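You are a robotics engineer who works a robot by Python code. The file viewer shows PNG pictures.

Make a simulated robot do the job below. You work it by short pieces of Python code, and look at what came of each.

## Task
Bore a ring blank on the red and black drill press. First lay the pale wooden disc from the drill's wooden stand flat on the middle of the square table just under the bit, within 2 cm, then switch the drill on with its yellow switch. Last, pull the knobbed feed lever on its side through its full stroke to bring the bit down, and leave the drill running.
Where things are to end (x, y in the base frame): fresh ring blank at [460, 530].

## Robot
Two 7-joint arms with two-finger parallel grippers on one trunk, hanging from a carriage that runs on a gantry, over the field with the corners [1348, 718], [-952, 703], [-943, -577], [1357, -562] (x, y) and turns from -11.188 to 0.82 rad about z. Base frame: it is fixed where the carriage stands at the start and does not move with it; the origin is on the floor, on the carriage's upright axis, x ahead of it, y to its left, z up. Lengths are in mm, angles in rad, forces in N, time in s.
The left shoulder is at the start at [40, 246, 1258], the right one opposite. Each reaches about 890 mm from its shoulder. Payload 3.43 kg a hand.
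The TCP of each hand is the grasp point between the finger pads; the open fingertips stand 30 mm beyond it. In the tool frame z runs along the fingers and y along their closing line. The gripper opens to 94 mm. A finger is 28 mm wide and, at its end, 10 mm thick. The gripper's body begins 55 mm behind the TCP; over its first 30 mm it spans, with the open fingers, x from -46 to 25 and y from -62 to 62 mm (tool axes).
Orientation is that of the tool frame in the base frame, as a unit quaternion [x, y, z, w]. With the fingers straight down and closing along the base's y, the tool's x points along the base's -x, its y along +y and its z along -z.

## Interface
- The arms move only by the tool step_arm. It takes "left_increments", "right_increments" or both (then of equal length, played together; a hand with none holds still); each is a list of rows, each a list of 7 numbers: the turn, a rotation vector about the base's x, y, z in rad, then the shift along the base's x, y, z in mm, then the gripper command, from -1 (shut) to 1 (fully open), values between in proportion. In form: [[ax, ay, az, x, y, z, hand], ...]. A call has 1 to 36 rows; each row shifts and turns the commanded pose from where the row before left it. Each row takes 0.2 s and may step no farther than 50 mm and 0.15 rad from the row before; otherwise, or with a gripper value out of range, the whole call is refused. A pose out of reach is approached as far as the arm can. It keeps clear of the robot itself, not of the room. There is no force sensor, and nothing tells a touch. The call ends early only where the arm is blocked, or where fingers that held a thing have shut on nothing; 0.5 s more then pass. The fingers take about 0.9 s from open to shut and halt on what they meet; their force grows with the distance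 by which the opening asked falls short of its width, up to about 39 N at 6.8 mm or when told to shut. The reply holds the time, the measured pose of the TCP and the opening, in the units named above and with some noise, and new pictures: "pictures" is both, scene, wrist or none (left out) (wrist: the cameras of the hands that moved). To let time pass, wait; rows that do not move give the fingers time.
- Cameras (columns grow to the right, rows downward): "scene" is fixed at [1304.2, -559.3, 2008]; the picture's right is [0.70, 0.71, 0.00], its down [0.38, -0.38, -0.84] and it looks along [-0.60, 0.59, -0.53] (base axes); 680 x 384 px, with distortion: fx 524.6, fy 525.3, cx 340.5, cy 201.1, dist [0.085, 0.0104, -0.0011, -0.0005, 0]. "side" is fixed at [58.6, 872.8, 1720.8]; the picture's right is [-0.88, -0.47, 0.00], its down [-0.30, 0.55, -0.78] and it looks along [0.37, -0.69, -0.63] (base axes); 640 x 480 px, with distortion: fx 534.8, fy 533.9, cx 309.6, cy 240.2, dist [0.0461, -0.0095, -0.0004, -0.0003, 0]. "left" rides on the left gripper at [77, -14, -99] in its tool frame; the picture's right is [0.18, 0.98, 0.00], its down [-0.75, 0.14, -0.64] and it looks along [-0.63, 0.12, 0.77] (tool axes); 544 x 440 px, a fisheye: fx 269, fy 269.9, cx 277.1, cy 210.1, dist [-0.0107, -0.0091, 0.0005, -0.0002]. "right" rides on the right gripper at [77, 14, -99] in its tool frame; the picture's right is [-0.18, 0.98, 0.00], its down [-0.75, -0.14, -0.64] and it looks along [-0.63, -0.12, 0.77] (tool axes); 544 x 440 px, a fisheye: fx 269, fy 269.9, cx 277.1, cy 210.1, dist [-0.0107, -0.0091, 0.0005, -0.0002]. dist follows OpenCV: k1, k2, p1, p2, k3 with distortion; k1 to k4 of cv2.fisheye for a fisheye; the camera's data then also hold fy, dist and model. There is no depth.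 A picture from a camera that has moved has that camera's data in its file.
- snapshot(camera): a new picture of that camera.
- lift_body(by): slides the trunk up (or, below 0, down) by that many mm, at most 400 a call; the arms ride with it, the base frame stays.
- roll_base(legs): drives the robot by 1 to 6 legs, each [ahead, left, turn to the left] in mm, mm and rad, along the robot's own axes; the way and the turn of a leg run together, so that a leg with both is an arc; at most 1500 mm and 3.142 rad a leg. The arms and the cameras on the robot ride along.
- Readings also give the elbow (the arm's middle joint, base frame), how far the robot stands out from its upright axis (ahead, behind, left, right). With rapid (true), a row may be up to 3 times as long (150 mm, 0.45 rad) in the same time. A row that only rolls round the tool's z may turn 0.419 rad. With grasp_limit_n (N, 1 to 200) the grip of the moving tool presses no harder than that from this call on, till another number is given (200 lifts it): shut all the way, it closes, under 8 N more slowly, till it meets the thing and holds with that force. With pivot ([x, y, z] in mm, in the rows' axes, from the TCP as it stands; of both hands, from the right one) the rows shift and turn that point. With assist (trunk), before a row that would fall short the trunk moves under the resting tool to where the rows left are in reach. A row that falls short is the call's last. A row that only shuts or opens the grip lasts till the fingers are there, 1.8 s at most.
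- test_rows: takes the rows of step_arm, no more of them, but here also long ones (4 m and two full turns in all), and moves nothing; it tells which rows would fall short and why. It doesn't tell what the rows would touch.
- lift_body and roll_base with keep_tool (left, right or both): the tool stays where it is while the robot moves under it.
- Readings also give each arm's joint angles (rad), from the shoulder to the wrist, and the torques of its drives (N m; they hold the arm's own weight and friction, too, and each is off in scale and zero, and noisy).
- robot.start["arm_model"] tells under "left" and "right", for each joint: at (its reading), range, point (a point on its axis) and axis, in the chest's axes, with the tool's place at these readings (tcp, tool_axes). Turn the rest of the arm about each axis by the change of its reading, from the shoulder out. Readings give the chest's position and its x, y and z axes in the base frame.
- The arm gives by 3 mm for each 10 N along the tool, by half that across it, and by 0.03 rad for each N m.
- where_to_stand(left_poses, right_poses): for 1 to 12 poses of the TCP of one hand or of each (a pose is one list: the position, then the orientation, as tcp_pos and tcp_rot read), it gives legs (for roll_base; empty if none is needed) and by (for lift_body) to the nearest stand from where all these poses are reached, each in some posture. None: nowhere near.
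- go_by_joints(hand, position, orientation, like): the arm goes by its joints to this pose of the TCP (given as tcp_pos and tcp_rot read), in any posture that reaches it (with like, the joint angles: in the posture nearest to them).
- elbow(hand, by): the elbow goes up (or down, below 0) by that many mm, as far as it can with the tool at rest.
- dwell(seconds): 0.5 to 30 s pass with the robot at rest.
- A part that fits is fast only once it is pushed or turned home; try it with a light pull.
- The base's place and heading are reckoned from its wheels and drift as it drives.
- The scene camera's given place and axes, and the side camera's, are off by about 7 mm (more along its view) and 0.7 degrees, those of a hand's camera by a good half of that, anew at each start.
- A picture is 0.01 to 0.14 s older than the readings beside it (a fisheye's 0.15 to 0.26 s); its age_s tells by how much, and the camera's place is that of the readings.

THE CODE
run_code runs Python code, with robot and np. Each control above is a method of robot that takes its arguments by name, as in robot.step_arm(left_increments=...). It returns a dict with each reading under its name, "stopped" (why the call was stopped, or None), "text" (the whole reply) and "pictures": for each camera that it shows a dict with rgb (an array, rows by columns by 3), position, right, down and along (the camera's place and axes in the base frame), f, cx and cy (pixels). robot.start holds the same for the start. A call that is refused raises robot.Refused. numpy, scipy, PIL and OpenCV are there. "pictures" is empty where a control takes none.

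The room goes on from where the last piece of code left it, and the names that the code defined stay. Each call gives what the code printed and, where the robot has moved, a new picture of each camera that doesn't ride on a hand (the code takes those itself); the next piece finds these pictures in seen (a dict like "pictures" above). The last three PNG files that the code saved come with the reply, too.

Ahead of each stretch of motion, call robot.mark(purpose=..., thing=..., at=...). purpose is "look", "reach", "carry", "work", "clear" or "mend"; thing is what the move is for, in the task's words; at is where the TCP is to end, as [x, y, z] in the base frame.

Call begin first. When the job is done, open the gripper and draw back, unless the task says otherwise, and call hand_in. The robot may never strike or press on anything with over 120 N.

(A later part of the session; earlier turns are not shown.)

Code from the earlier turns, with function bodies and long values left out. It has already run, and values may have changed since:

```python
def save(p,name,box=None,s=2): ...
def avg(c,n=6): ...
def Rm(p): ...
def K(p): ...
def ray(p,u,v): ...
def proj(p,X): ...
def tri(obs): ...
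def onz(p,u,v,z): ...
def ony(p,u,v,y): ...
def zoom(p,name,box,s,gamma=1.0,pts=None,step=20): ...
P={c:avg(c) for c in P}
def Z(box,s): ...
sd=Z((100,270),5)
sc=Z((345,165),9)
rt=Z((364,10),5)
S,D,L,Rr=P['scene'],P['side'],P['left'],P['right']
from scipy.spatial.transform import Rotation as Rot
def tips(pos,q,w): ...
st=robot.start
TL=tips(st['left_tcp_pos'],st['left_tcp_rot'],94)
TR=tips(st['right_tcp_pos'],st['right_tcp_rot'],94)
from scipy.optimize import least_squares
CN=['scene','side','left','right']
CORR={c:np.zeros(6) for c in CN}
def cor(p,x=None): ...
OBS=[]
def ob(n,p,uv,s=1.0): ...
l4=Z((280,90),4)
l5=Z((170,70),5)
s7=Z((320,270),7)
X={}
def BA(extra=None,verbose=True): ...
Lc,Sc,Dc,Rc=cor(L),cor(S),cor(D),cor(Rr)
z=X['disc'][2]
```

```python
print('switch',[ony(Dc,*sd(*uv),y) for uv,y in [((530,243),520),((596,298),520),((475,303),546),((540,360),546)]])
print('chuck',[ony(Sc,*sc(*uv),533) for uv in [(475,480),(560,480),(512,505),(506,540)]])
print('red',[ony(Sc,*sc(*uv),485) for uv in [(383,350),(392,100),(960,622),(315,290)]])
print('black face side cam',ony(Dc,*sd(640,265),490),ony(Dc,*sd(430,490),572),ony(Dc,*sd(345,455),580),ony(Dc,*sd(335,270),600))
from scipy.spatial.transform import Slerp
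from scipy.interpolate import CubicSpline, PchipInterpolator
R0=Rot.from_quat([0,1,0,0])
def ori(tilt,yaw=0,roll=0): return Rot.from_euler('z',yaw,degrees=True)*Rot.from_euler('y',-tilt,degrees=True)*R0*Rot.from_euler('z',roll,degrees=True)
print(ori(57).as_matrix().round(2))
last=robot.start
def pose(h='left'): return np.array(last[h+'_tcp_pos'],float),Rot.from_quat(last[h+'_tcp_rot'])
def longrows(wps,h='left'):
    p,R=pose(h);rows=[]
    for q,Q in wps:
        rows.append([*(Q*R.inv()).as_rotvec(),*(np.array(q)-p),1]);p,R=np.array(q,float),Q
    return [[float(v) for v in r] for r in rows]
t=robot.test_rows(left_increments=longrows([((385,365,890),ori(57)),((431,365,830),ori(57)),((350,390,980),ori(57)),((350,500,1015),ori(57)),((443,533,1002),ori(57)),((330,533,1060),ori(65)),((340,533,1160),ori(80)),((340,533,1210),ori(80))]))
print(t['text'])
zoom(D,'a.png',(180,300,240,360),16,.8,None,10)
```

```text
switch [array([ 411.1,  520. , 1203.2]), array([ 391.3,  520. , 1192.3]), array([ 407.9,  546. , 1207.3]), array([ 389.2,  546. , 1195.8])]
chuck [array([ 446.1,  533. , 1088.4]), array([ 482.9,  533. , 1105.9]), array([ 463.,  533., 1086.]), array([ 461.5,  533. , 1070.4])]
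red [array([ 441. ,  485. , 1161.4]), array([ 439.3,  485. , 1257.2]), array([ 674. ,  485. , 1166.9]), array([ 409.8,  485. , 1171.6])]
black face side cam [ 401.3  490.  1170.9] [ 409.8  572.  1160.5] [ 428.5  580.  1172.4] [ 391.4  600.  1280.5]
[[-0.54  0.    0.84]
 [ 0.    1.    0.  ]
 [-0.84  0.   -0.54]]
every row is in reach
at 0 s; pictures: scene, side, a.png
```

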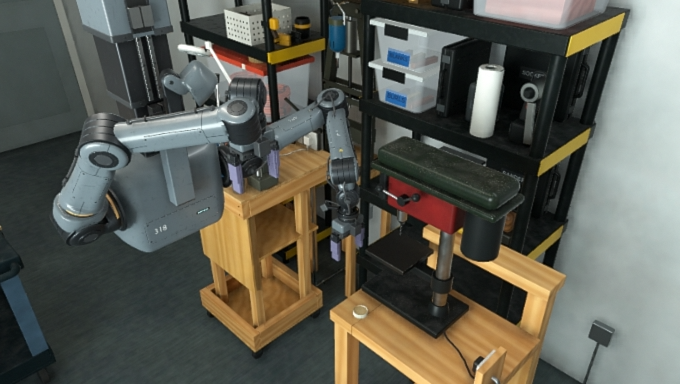

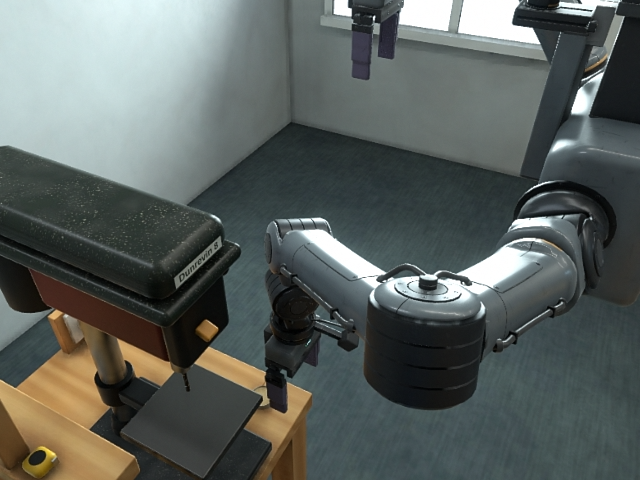

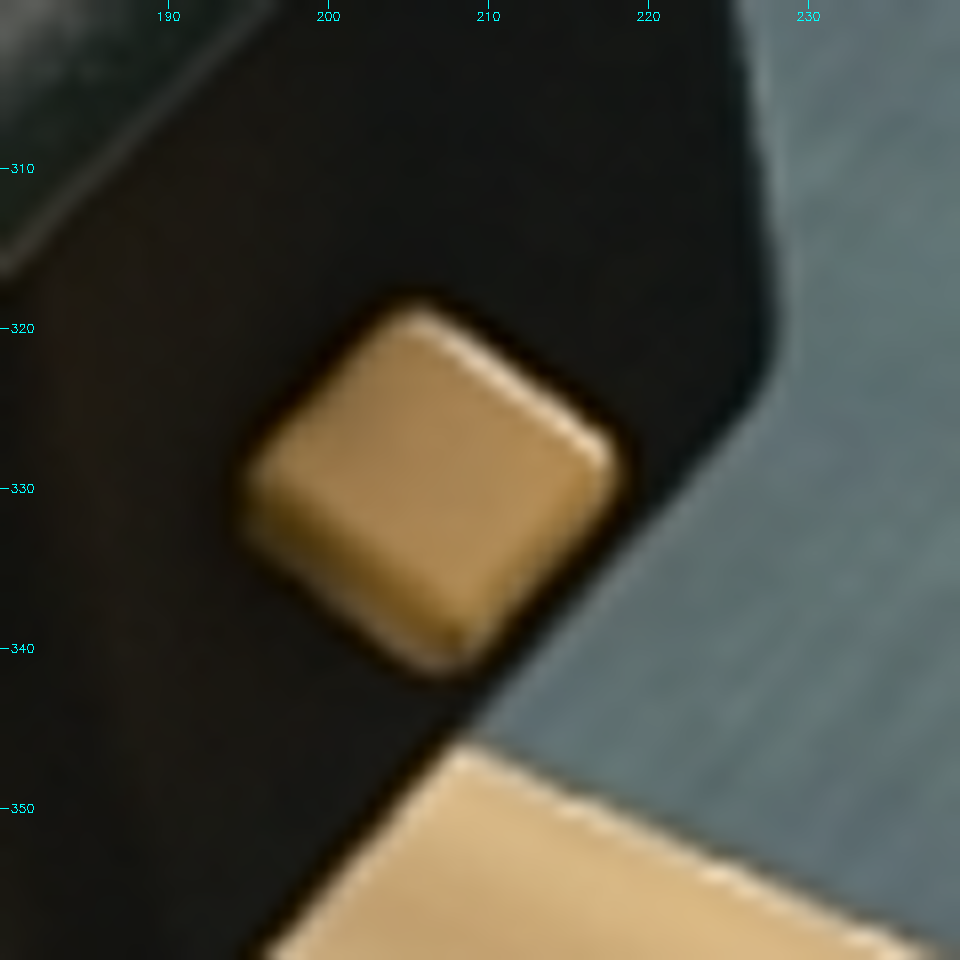

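```python
GR={'left':1.0,'right':1.0}
def plan(wps,h='left',v=30,w=.11,g=None,start=None,ease=True):
    p0,Q0=start or pose(h)
    ps=np.array([p0]+[np.array(a,float) for a,_ in wps]); Rs=[Q0]+[b for _,b in wps]
    d=[max(np.linalg.norm(ps[i+1]-ps[i])/v,(Rs[i+1]*Rs[i].inv()).magnitude()/w,1e-3) for i in range(len(wps))]
    t=np.r_[0,np.cumsum(d)]
    fp=PchipInterpolator(t,ps); fr=Slerp(t,Rot.concatenate(Rs))
    n=max(2,int(np.ceil(t[-1]))+(1 if ease else 0))
    wt=np.ones(n)
    if ease and n>2: wt[0]=wt[-1]=.5
    ts=np.minimum(np.cumsum(wt)/wt.sum()*t[-1],t[-1])
    g0=GR[h]; g=g0 if g is None else g
    rows=[];p,Q=p0,Q0;poses=[]
    for k,s in enumerate(ts):
        q,R=fp(s),fr(s)
        rows.append([float(a) for a in [*(R*Q.inv()).as_rotvec(),*(q-p),g0+(g-g0)*min(1,(k+1)/(.6*n))]]);p,Q=q,R;poses.append((q,R))
    return rows,poses
def run(rows,h='left',**k):
    global last
    last=robot.step_arm(**{h+'_increments':rows},pictures='none',**k); GR[h]=rows[-1][6]
    print('stopped',last['stopped'],'| t',last['clock'],'pos',last[h+'_tcp_pos'],'rot',last[h+'_tcp_rot'],'w',last[h+'_width'],'\n joints',last[h+'_joint angles'],'elbow',last[h+'_elbow'],'\n tq',last[h+'_joint torques'],'chest',last['chest position'])
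    return last
def boxpts(lo,hi,n=6): return np.array(np.meshgrid(*[np.linspace(a,b,n) for a,b in zip(lo,hi)])).reshape(3,-1).T
def handpts(w): return np.r_[boxpts((-14,w/2,-55),(14,w/2+15,30)),boxpts((-14,-w/2-15,-55),(14,-w/2,30)),boxpts((-50,-62,-115),(28,62,-55),9),boxpts((-40,-45,-220),(40,45,-115)),boxpts((60,-32,-125),(100,4,-85))]
OB={'table':((382,454,957),(540,612,971)),'base':((378,446,799),(688,620,820)),'stand':((370,305,765),(900,660,799)),'chuck':((443,515,1070),(481,551,1165)),'bit':((458,529,1030),(466,537,1070)),'head':((403,485,1160),(680,581,1275)),'cover':((385,462,1268),(800,604,1340))}
def clear(poses,w):
    H=handpts(w);o={}
    for n,(lo,hi) in OB.items():
        o[n]=round(min(np.linalg.norm(np.maximum(0,np.maximum(np.array(lo)-(R.apply(H)+p),(R.apply(H)+p)-np.array(hi))),axis=1).min() for p,R in poses))
    return o
def pic(c,n=4):
    p=avg(c,n);p['cam']=c;return p
rows,ps=plan([((372,372,935),ori(35)),((408,365,868),ori(55))],g=.6)
print(len(rows),clear(ps,94))
robot.mark(purpose='reach',thing='pale wooden disc',at=[433,365,830])
run(rows)
L2=pic('left');S2=pic('scene');D2=pic('side');R2=pic('right')
zoom(cor(L2),'a.png',(100,40,460,300),3,.8,[X['disc'],X['B1'],X['B2'],X['stand']])
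```

```text
10 {'table': 9, 'base': 27, 'stand': 40, 'chuck': 70, 'bit': 90, 'head': 44, 'cover': 53}
stopped None | t 2.5 pos [408.8, 364.7, 868.2] rot [-0.001, 0.887, 0.001, 0.461] w 75.2 
 joints [-0.635, 0.614, 0.157, 2.211, -0.175, -0.614, 0.719] elbow [-96.6, 447.8, 1019.5] 
 tq [1.41, 7.69, 4.73, 9.67, 1.26, 0.61, 0.16] chest [0.8, 0.5, 1256.5]
at 2 s; pictures: scene, side, a.png
```

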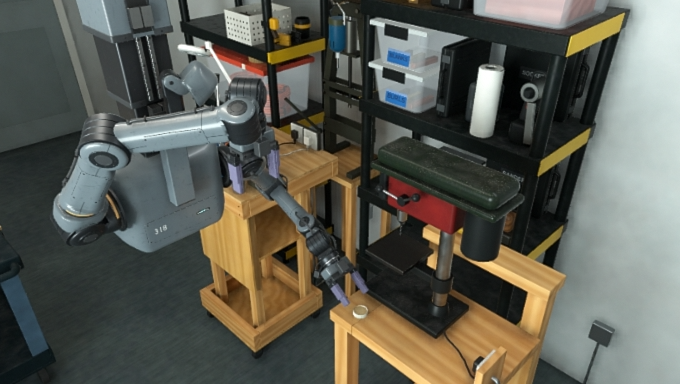

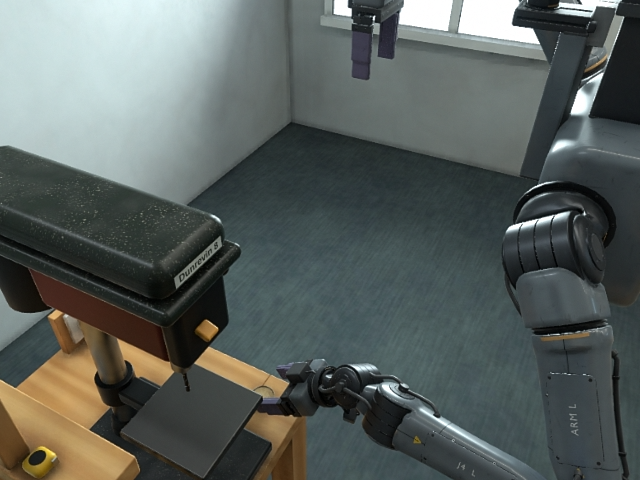

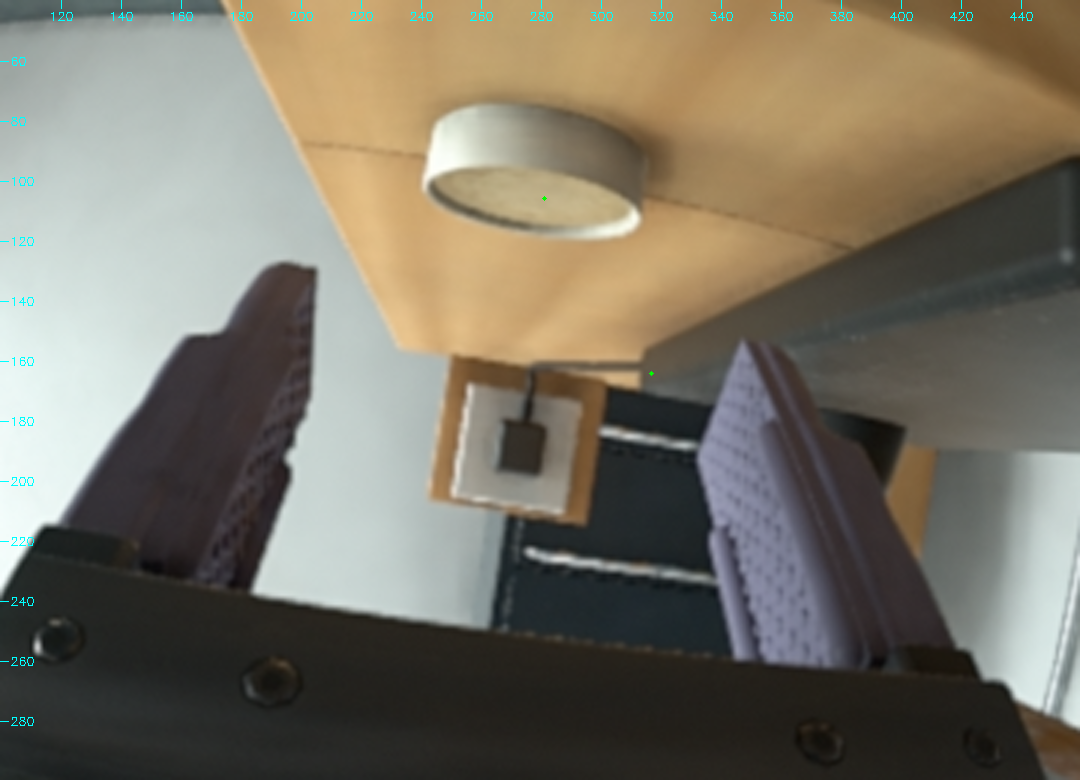

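```python
z3=Z((100,40),3)
ob('disc',L2,z3(533,202),1)
ob('seamA',L2,z3(303,143),1);ob('seamA',S,s7(222,392),1);ob('seamA',Rr,rt(32,298),1.5)
ob('seamB',L2,z3(857,248),1);ob('seamB',L,l5(581,553),1);ob('seamB',S,s7(434,236),1);ob('seamB',Rr,rt(264,296),1)
ob('B1',L2,z3(1067,258),3)
BA()
def circ(c,r,z,n=40):
    a=np.linspace(0,2*np.pi,n,endpoint=False);return np.c_[c[0]+r*np.cos(a),c[1]+r*np.sin(a),np.full(n,z)]
d=X['disc']
cp=np.r_[circ(d,23.5,d[2]),circ(d,23.5,d[2]-15)]
zoom(cor(L2),'a.png',(220,55,340,135),8,.8,cp)
zoom(cor(L),'b.png',(190,130,270,200),10,.8,cp)
zoom(cor(S2),'c.png',(150,60,400,384),3,.7)
Sc=cor(S)
print(onz(Sc,257,357,0),onz(Sc,314,317,0),onz(Sc,210,316,0))
o=onz(Sc,257,357,0)
print(ony(Sc,241,201,o[1]-30))
```

```text
scene [-9.8790e-01 -2.3828e+00 -3.3390e+00 -6.7000e-03  2.4000e-03 -2.1000e-03]
side [-2.1859e+00  1.4137e+00 -4.1453e+00  2.1000e-03  6.5000e-03  1.8000e-03]
left [ 2.9058e+00  2.6710e+00  3.5082e+00  2.3000e-03 -0.0000e+00  1.8000e-03]
right [ 3.1665e+00  1.3483e+00  7.6670e-01  3.0000e-04 -3.7000e-03 -1.0000e-04]
B1 [380.2 444.7 819.2] [1.6 1.5 1.8]
B2 [685.7 451.9 816.6] [3.8 5.7 7. ]
T1 [382.  453.9 972. ] [1.3 1.1 1.4]
T2 [538.9 456.1 972. ] [2.  2.  1.6]
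T3 [538.2 612.3 971.9] [1.8 1.7 1.5]
T4 [381.4 610.5 972.3] [1.5 1.7 1.5]
bit [ 461.5  532.8 1030.6] [1.8 1.7 2.3]
disc [449.2 363.5 813. ] [1.7 0.9 1.1]
hub [ 506.9  466.3 1207.3] [2.1 3.7 3. ]
k1 [ 436.1  449.5 1228.7] [1.9 4.  3.1]
k2 [ 566.9  452.3 1252.9] [2.2 3.4 2.6]
seamA [469.4 307.1 799.6] [2.8 1.3 1.4]
seamB [467.4 446.6 799.7] [1.7 1.4 1.3]
stand [369.5 304.9 800. ] [1.5 1.4 2.8]
cost 19.125887234893213 []
[-261.6  401.1    0. ] [-265.7  778.7    0. ] [-664.4  392.9    0. ]
[-192.6  371.1  940.3]
at 2 s; pictures: a.png, b.png, c.png
```

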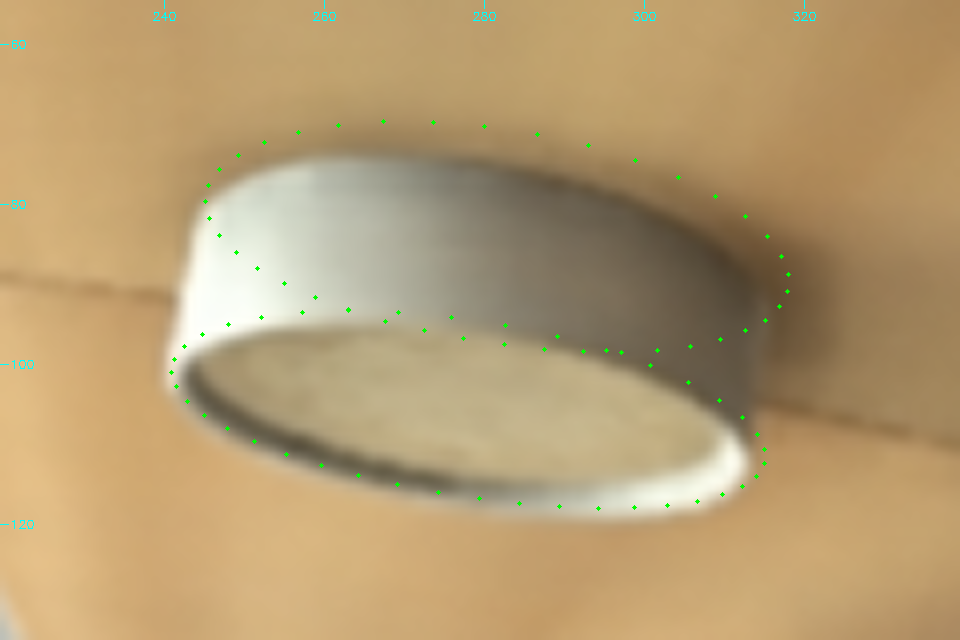

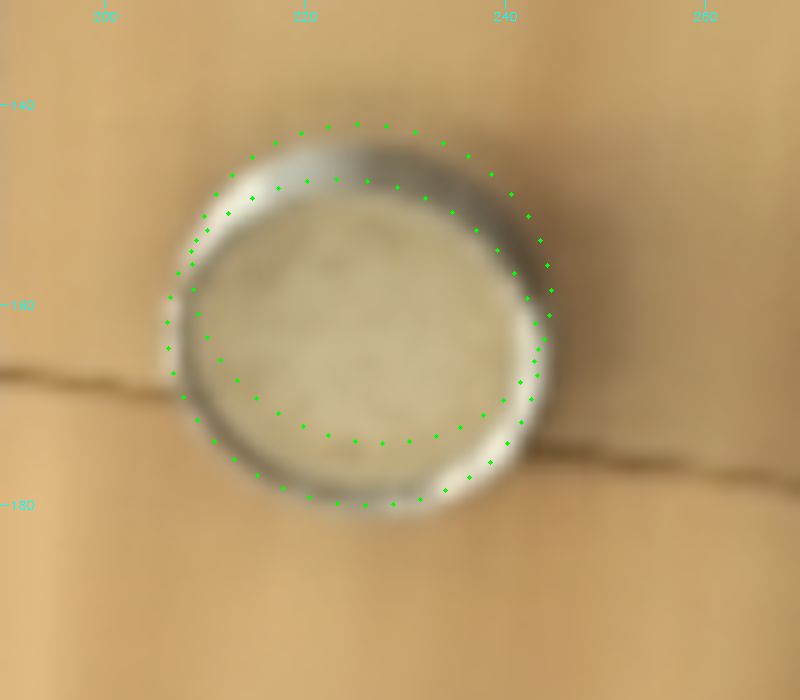

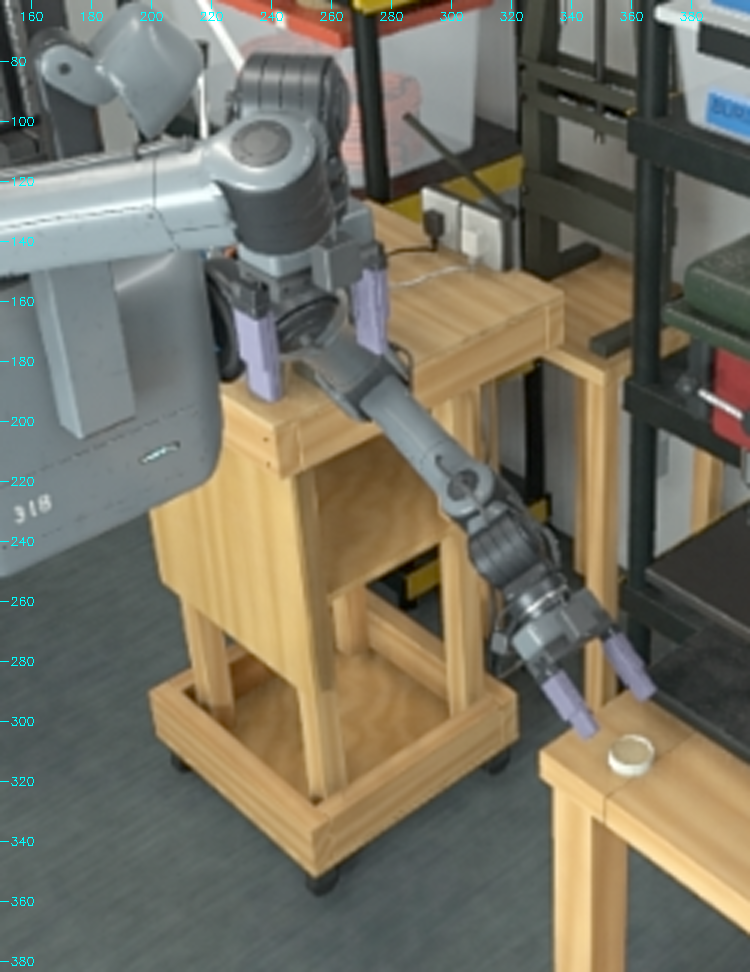

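```python
z6=Z((210,130),6)
print([onz(Sc,*z6(*uv),930) for uv in[(302,365),(408,320),(230,320),(190,432)]],onz(Sc,337,157,930))
gp=np.array([450-16.0,363.2,800+2.5+28.7])
rows,ps=plan([(gp,ori(55))],v=14,g=.6)
print(len(rows),clear(ps,75))
run(rows)
L3=pic('left')
zoom(cor(L3),'a.png',(140,80,420,280),4,.8,np.r_[circ((450,363),23.5,813),circ((450,363),23.5,800)])
```

```text
[array([-220.8,  481.3,  930. ]), array([-218.2,  569.6,  930. ]), array([-303.9,  483.1,  930. ]), array([-203.6,  378.4,  930. ])] [-211.7  905.8  930. ]
5 {'table': 29, 'base': 29, 'stand': 4, 'chuck': 163, 'bit': 152, 'head': 206, 'cover': 283}
stopped None | t 3.9 pos [432.3, 361.3, 831.8] rot [0.0, 0.887, 0.0, 0.462] w 75.2 
 joints [-0.522, 0.578, 0.059, 2.068, -0.127, -0.569, 0.641] elbow [-73.7, 435.0, 994.7] 
 tq [2.92, 8.53, 5.0, 9.43, 1.41, 0.7, 0.11] chest [0.6, 0.3, 1256.5]
at 4 s; pictures: scene, side, a.png
```

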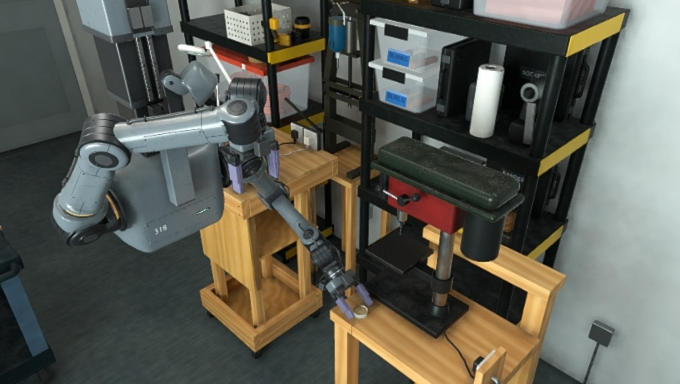

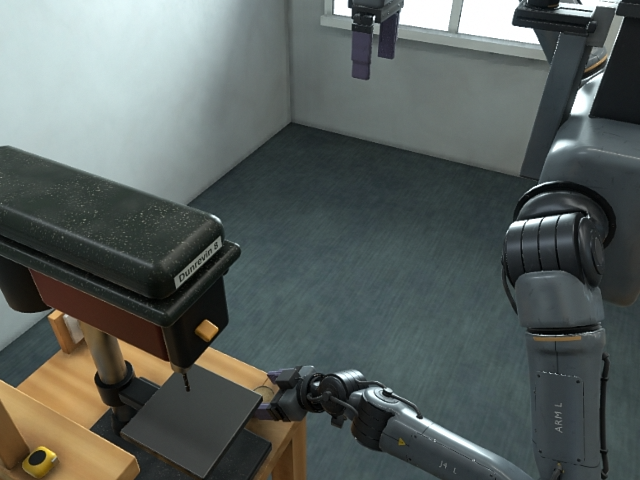

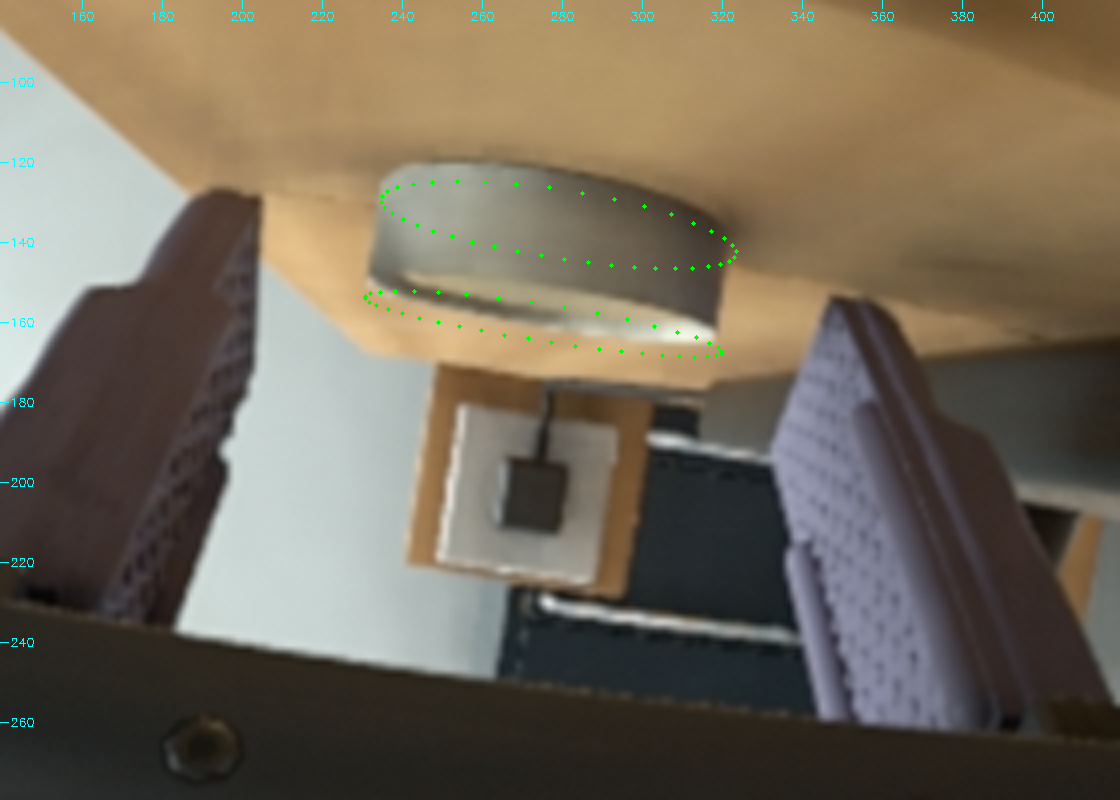

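```python
run([[0,0,0,2.5,2,-2.5,.4],[0,0,0,0,0,0,-1]],grasp_limit_n=28)
L4=pic('left');GP=pose()[0]
zoom(cor(L4),'a.png',(140,80,420,280),4,.8,np.r_[circ((450,363),23.5,813),circ((450,363),23.5,800)])
```

```text
stopped None | t 5.8 pos [436.3, 364.8, 828.9] rot [-0.001, 0.887, 0.0, 0.462] w 46.5 
 joints [-0.511, 0.578, 0.058, 2.054, -0.131, -0.564, 0.641] elbow [-72.8, 431.7, 997.2] 
 tq [3.08, 8.28, 5.18, 9.42, 1.36, 0.64, 0.12] chest [0.6, 0.3, 1256.5]
at 6 s; pictures: scene, side, a.png
```

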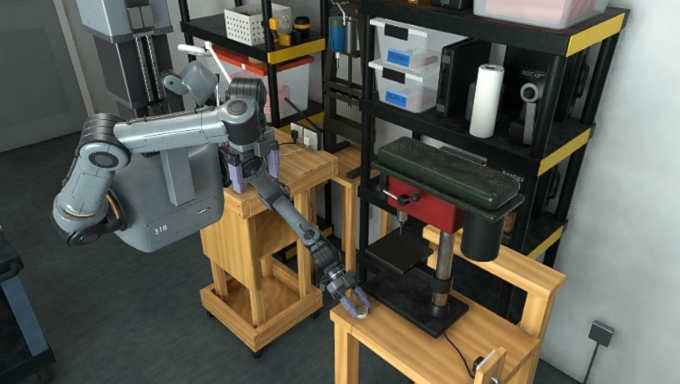

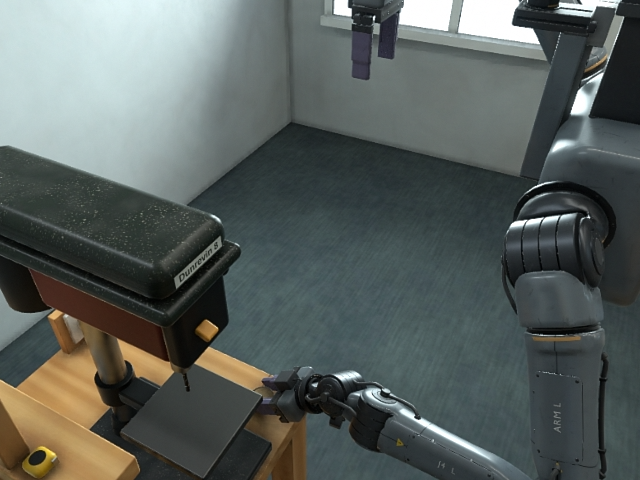

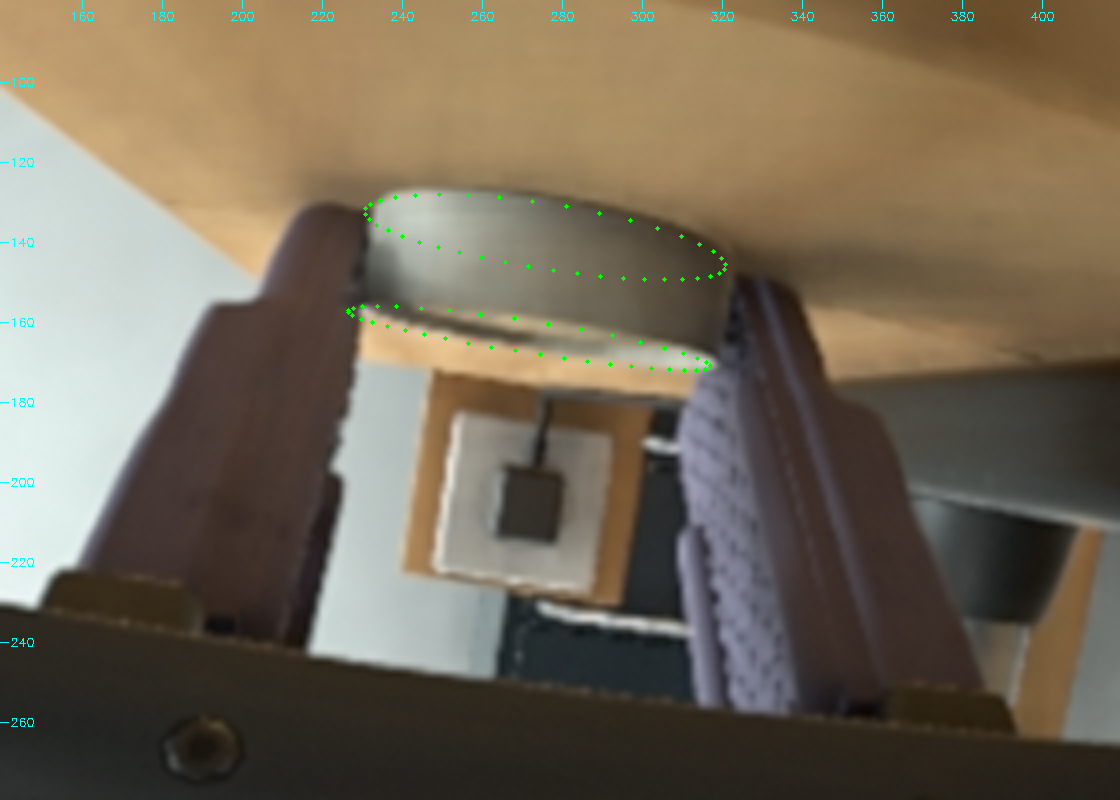

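```python
rows,ps=plan([((433,365,880),ori(55)),((424,372,985),ori(55)),((416,415,1024),ori(55)),((412,490,1022),ori(55)),((420,531,1012),ori(55))],v=32)
print(len(rows),clear(ps[2:],47))
print(robot.test_rows(left_increments=rows)['text'])
robot.mark(purpose='carry',thing='pale wooden disc',at=[446,532,1001])
run(rows)
L5=pic('left');S5=pic('scene');D5=pic('side');R5=pic('right')
TC=np.mean([X['T%d'%i] for i in(1,2,3,4)],0)
zoom(cor(L5),'a.png',(60,40,500,300),2.5,.7,[X['T2'],X['T3'],X['bit'],TC])
p=pose()[0]
zoom(cor(D5),'b.png',(100,270,320,480),5,.7,np.r_[tips(p,last['left_tcp_rot'],47),circ(p+[14.5,0,0],23.5,p[2]-17,16)])
```

```text
12 {'table': 12, 'base': 71, 'stand': 78, 'chuck': 39, 'bit': 19, 'head': 55, 'cover': 142}
every row is in reach
stopped None | t 8.7 pos [420.5, 531.0, 1011.5] rot [0.002, 0.887, -0.002, 0.462] w 46.5 
 joints [-0.691, 0.855, 0.864, 2.119, -0.859, -0.319, 1.264] elbow [-74.7, 519.2, 1087.0] 
 tq [2.33, 12.38, 8.88, 5.43, 2.18, 0.15, 0.22] chest [-0.3, -0.1, 1257.2]
at 9 s; pictures: scene, side, a.png, b.png
```

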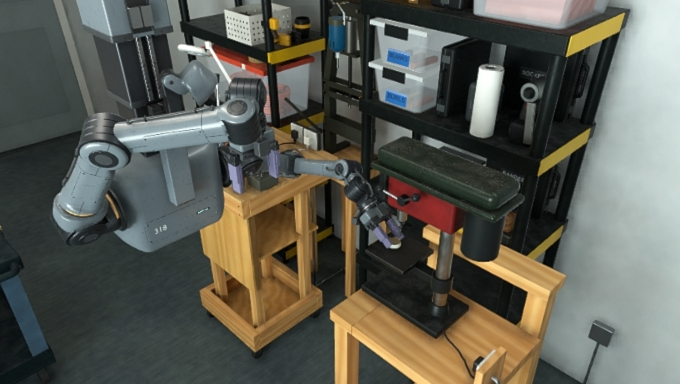

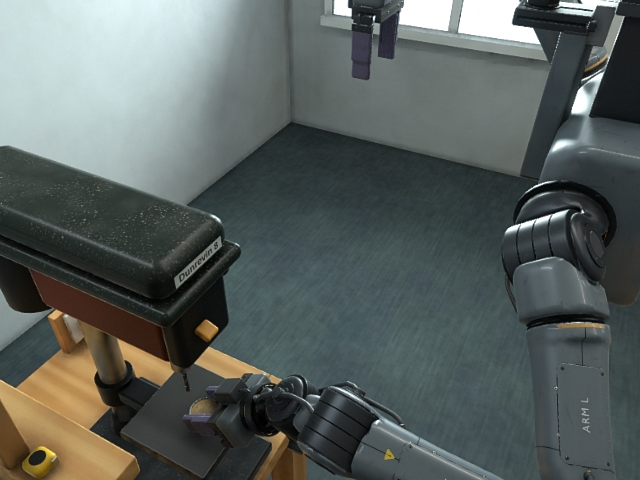

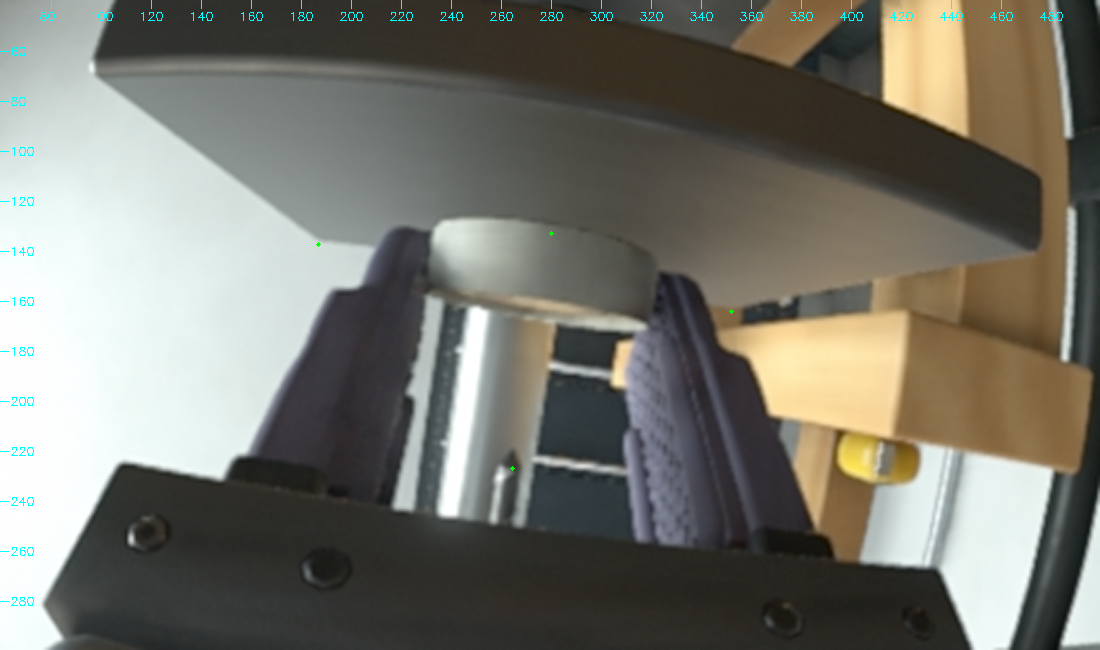

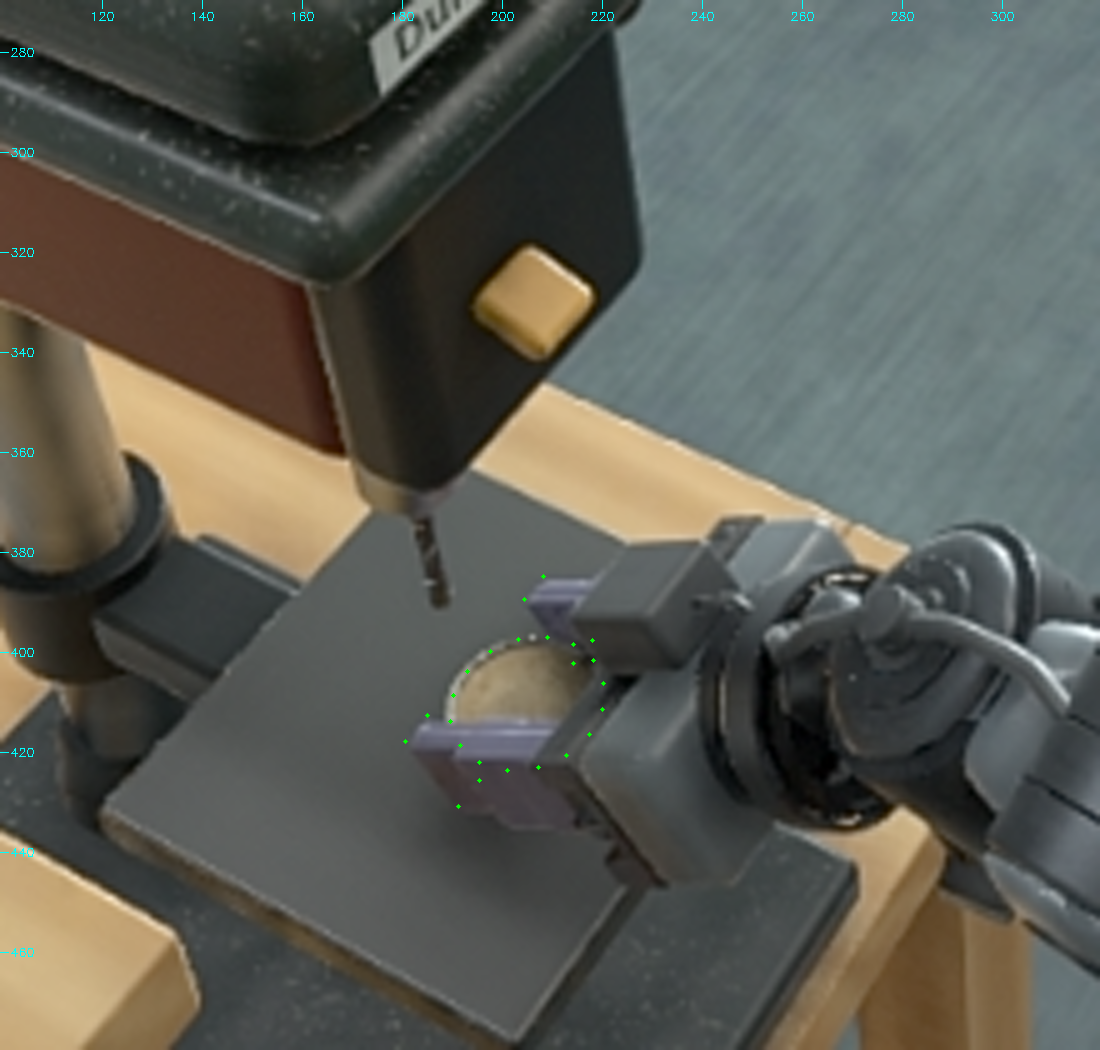

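```python
z25=Z((60,40),2.5)
ob('T1',L5,z25(92,72),2.5);ob('T4',L5,z25(1040,249),2.5);ob('T2',L5,z25(320,239),2)
z4=Z((140,80),4)
ob('disc',L3,z4(543,305),2)
BA()
TC=np.mean([X['T%d'%i] for i in(1,2,3,4)],0);print(TC,GP)
o,d=ray(cor(L5),*z25(513,450));print('bit tip',o+d*(461-o[0])/d[0])
```

```text
scene [-1.1127e+00 -2.4471e+00 -4.0309e+00 -6.4000e-03  2.1000e-03 -2.9000e-03]
side [-2.0941e+00  1.8864e+00 -4.6460e+00  1.7000e-03  6.8000e-03  1.8000e-03]
left [2.9107e+00 2.9673e+00 4.1425e+00 1.2000e-03 9.0000e-04 2.7000e-03]
right [ 3.2314e+00  1.2789e+00  9.4250e-01  7.0000e-04 -3.2000e-03  0.0000e+00]
B1 [380.5 444.5 819.3] [1.6 1.5 1.7]
B2 [686.3 451.7 815.9] [3.7 5.7 7. ]
T1 [382.9 454.  970.5] [1.1 1.  0.9]
T2 [539.6 456.4 970.5] [1.9 1.5 1.1]
T3 [538.7 612.3 970.5] [1.7 1.6 1.1]
T4 [382.  610.4 970.6] [1.3 1.4 1. ]
bit [ 461.9  532.9 1029.9] [1.8 1.7 2.2]
disc [450.3 363.1 812.3] [1.6 0.9 0.9]
hub [ 507.3  466.5 1206.7] [2.1 3.7 3. ]
k1 [ 436.5  449.7 1228.1] [1.9 4.  3.1]
k2 [ 567.4  452.5 1252.4] [2.2 3.4 2.6]
seamA [470.1 306.9 799.7] [2.8 1.2 1.3]
seamB [467.6 446.2 799.9] [1.6 1.3 1.3]
stand [369.9 304.6 799.5] [1.4 1.4 2.8]
cost 22.89498471308396 [('disc', 'left', array([0.4, 1.7]))]
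[460.80911563 533.27805242 970.52323216] [436.3 364.8 828.9]
bit tip [ 461.          532.14385334 1026.05585485]
at 9 s; pictures: none, as the robot has not moved
```

```python
rows,ps=plan([((442,532.5,1007),ori(55)),((446.5,532.5,999.7),ori(55))],v=8)
print(len(rows),clear(ps,47))
run(rows)
L6=pic('left');D6=pic('side')
zoom(cor(L6),'a.png',(140,80,420,280),4,.7,circ(TC,23.5,TC[2]))
zoom(cor(D6),'b.png',(100,270,320,480),5,.7,circ(TC,23.5,TC[2]+13))
```

```text
5 {'table': 0, 'base': 151, 'stand': 172, 'chuck': 13, 'bit': 24, 'head': 53, 'cover': 142}
stopped None | t 10.1 pos [446.5, 533.0, 1002.3] rot [0.002, 0.886, -0.001, 0.463] w 46.5 
 joints [-0.639, 0.92, 0.759, 2.054, -0.789, -0.332, 1.255] elbow [-55.2, 529.0, 1095.0] 
 tq [2.06, 13.45, 7.19, 3.76, 1.64, -0.02, 0.05] chest [-0.3, 0.2, 1257.6]
at 10 s; pictures: scene, side, a.png, b.png
```

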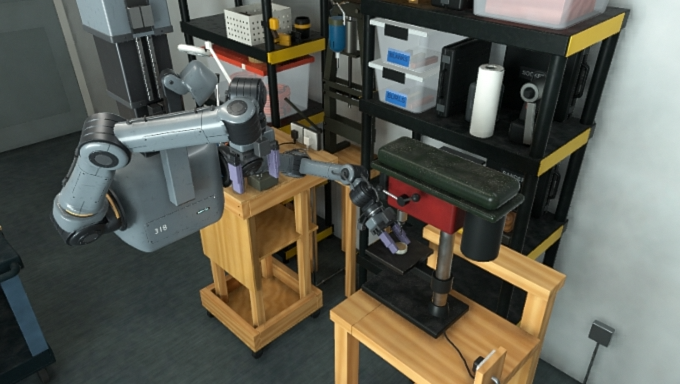

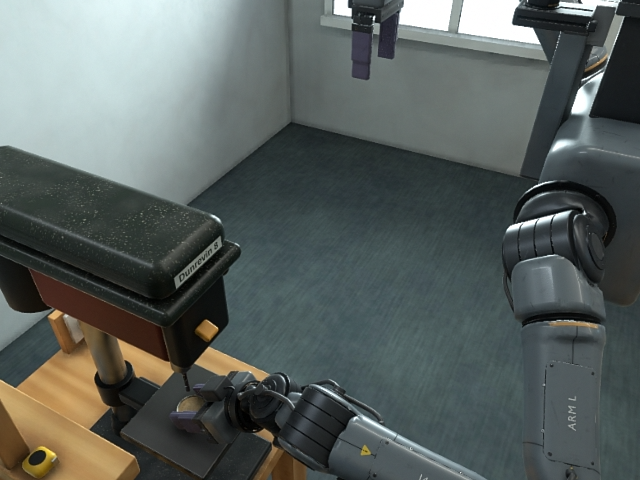

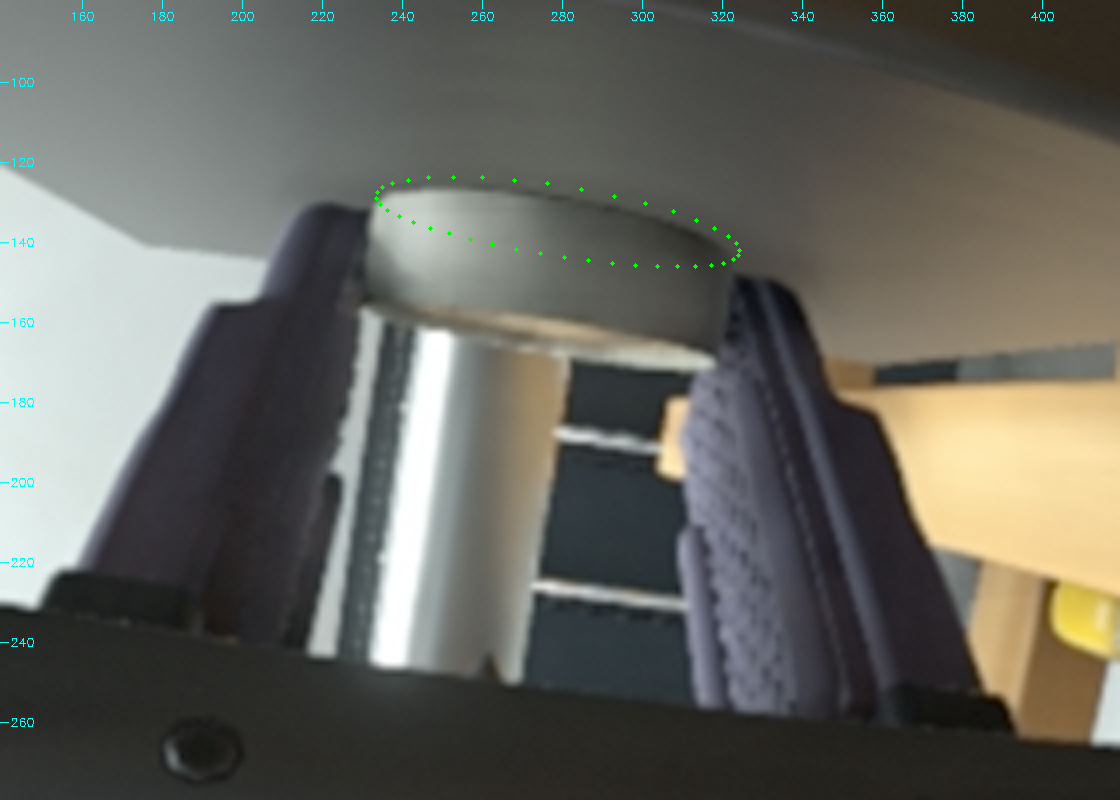

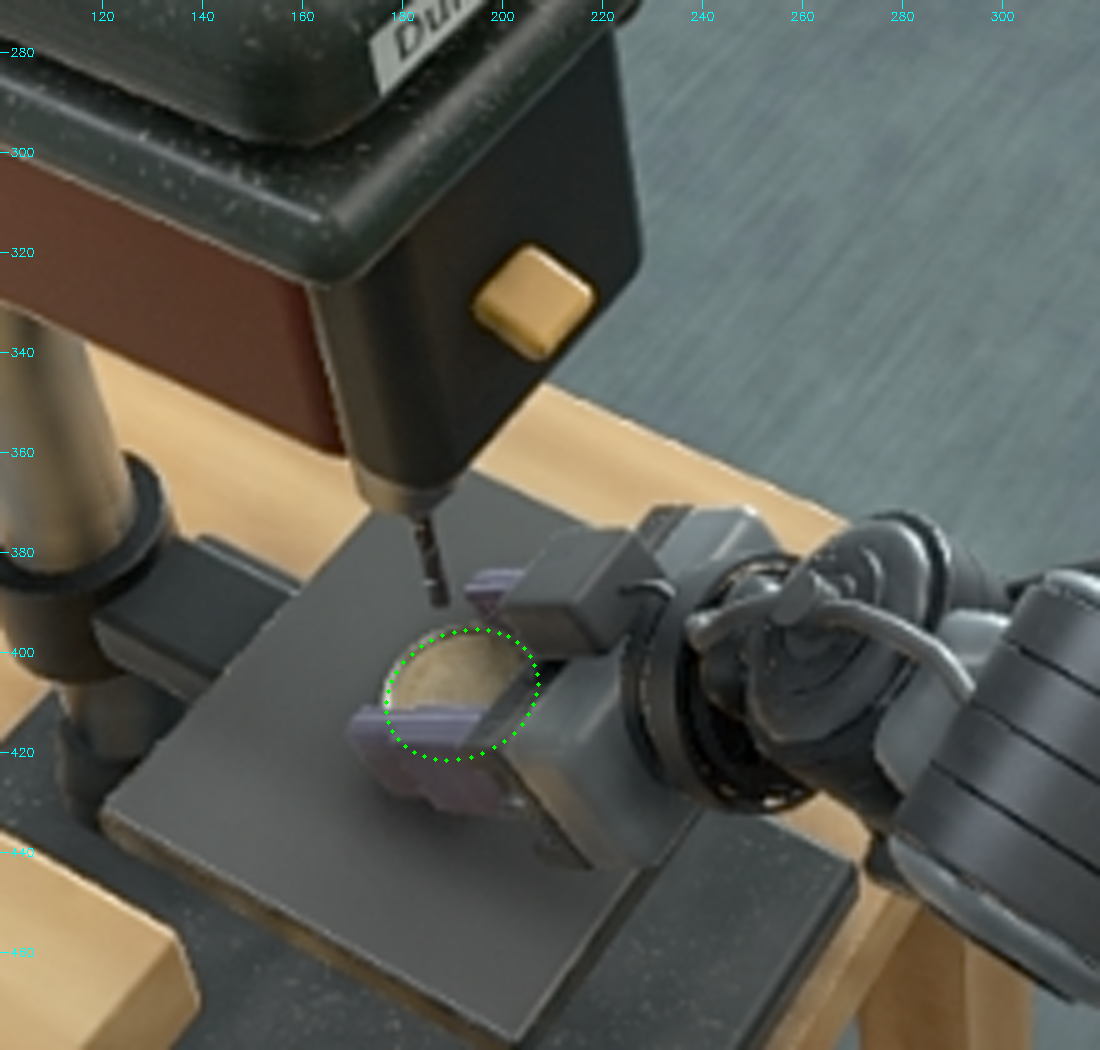

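```python
AM=robot.start['arm_model']
def fk(q,h='left'):
    m=AM[h];R=np.eye(3);t=np.zeros(3);pts=[]
    for i in range(7):
        a=np.array(m['axis'][i]);p=np.array(m['point'][i]);pts.append(R@p+t)
        Ri=Rot.from_rotvec(a/np.linalg.norm(a)*(q[i]-m['at'][i])).as_matrix()
        t=t+R@(p-Ri@p);R=R@Ri
    return R@np.array(m['tcp'])+t,Rot.from_matrix(R@np.array(m['tool_axes']).T),np.array(pts)
def ik(p,Q,q0,ch,h='left',wq=.3):
    lo,hi=np.array(AM[h]['range']).T
    def f(q):
        a,B,_=fk(q,h);return np.r_[a+ch-p,200*(B*Q.inv()).as_rotvec(),wq*(q-q0)]
    s=least_squares(f,np.clip(q0,lo+.021,hi-.021),bounds=(lo+.02,hi-.02));return s.x,np.linalg.norm(s.fun[:6])
def sim(ps,q=None,ch=None,h='left',every=1):
    q=np.array(last[h+'_joint angles']) if q is None else q;ch=np.array(last['chest position']) if ch is None else np.array(ch)
    for i,(p,Q) in enumerate(ps):
        q,e=ik(p,Q,q,ch,h)
        if i%every==0 or i==len(ps)-1: print(np.round(p),q.round(2),'err',round(e,1),'elbow',(fk(q,h)[2][3]+ch).round())
    return q
for th,yaw in[(55,0),(85,0),(100,0),(90,-15)]:
    rows,ps=plan([((400,533,1035),ori(55)),((352,533,1110),ori((55+th)/2,yaw/2)),((352,533,1160),ori(th,yaw))])
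    print(th,yaw);sim(ps,every=3)
S6=pic('scene')
zoom(cor(S6),'a.png',(160,30,360,220),5,.7)
```

```text
55 0
[ 434.  533. 1009.] [-0.67  0.9   0.82  2.08 -0.83 -0.32  1.27] err 0.0 elbow [ -63.  526. 1093.]
[ 371.  533. 1067.] [-0.79  0.8   1.16  2.26 -1.07 -0.23  1.4 ] err 0.0 elbow [-104.  510. 1097.]
[ 352.  533. 1145.] [-0.81  0.9   1.44  2.31 -1.28 -0.1   1.62] err 0.0 elbow [ -92.  531. 1125.]
[ 352.  533. 1160.] [-0.8   0.93  1.48  2.31 -1.31 -0.08  1.65] err 0.0 elbow [ -86.  537. 1132.]
85 0
[ 434.  533. 1009.] [-0.67  0.9   0.82  2.08 -0.83 -0.32  1.27] err 0.0 elbow [ -63.  526. 1093.]
[ 373.  533. 1066.] [-0.77  0.71  1.12  2.26 -0.94 -0.21  1.28] err 0.0 elbow [-117.  487. 1076.]
[ 352.  533. 1133.] [-0.72  0.54  1.25  2.35 -0.87 -0.07  1.22] err 0.0 elbow [-135.  447. 1045.]
[ 352.  533. 1160.] [-0.66  0.48  1.24  2.35 -0.79 -0.02  1.17] err 0.0 elbow [-129.  430. 1026.]
100 0
[ 434.  533. 1010.] [-0.67  0.9   0.82  2.09 -0.83 -0.32  1.27] err 0.0 elbow [ -63.  526. 1093.]
[ 377.  533. 1062.] [-0.76  0.69  1.09  2.25 -0.9  -0.21  1.24] err 0.0 elbow [-118.  482. 1070.]
[ 352.  533. 1117.] [-0.71  0.47  1.18  2.33 -0.78 -0.04  1.11] err 0.0 elbow [-140.  426. 1031.]
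[ 352.  533. 1155.] [-0.59  0.34  1.13  2.31 -0.64  0.11  0.97] err 0.0 elbow [-122.  385.  992.]
[ 352.  533. 1160.] [-0.57  0.32  1.12  2.3  -0.61  0.14  0.95] err 0.0 elbow [-118.  379.  987.]
90 -15
[ 433.  533. 1010.] [-0.67  0.9   0.82  2.09 -0.83 -0.32  1.27] err 0.0 elbow [ -64.  525. 1093.]
[ 367.  533. 1074.] [-0.77  0.68  1.15  2.24 -0.95 -0.1   1.22] err 0.0 elbow [-122.  482. 1073.]
[ 352.  533. 1138.] [-0.7   0.57  1.25  2.22 -0.89  0.21  1.12] err 0.0 elbow [-127.  454. 1046.]
[ 352.  533. 1160.] [-0.64  0.54  1.24  2.18 -0.84  0.34  1.07] err 0.0 elbow [-117.  446. 1031.]
at 10 s; pictures: a.png
```

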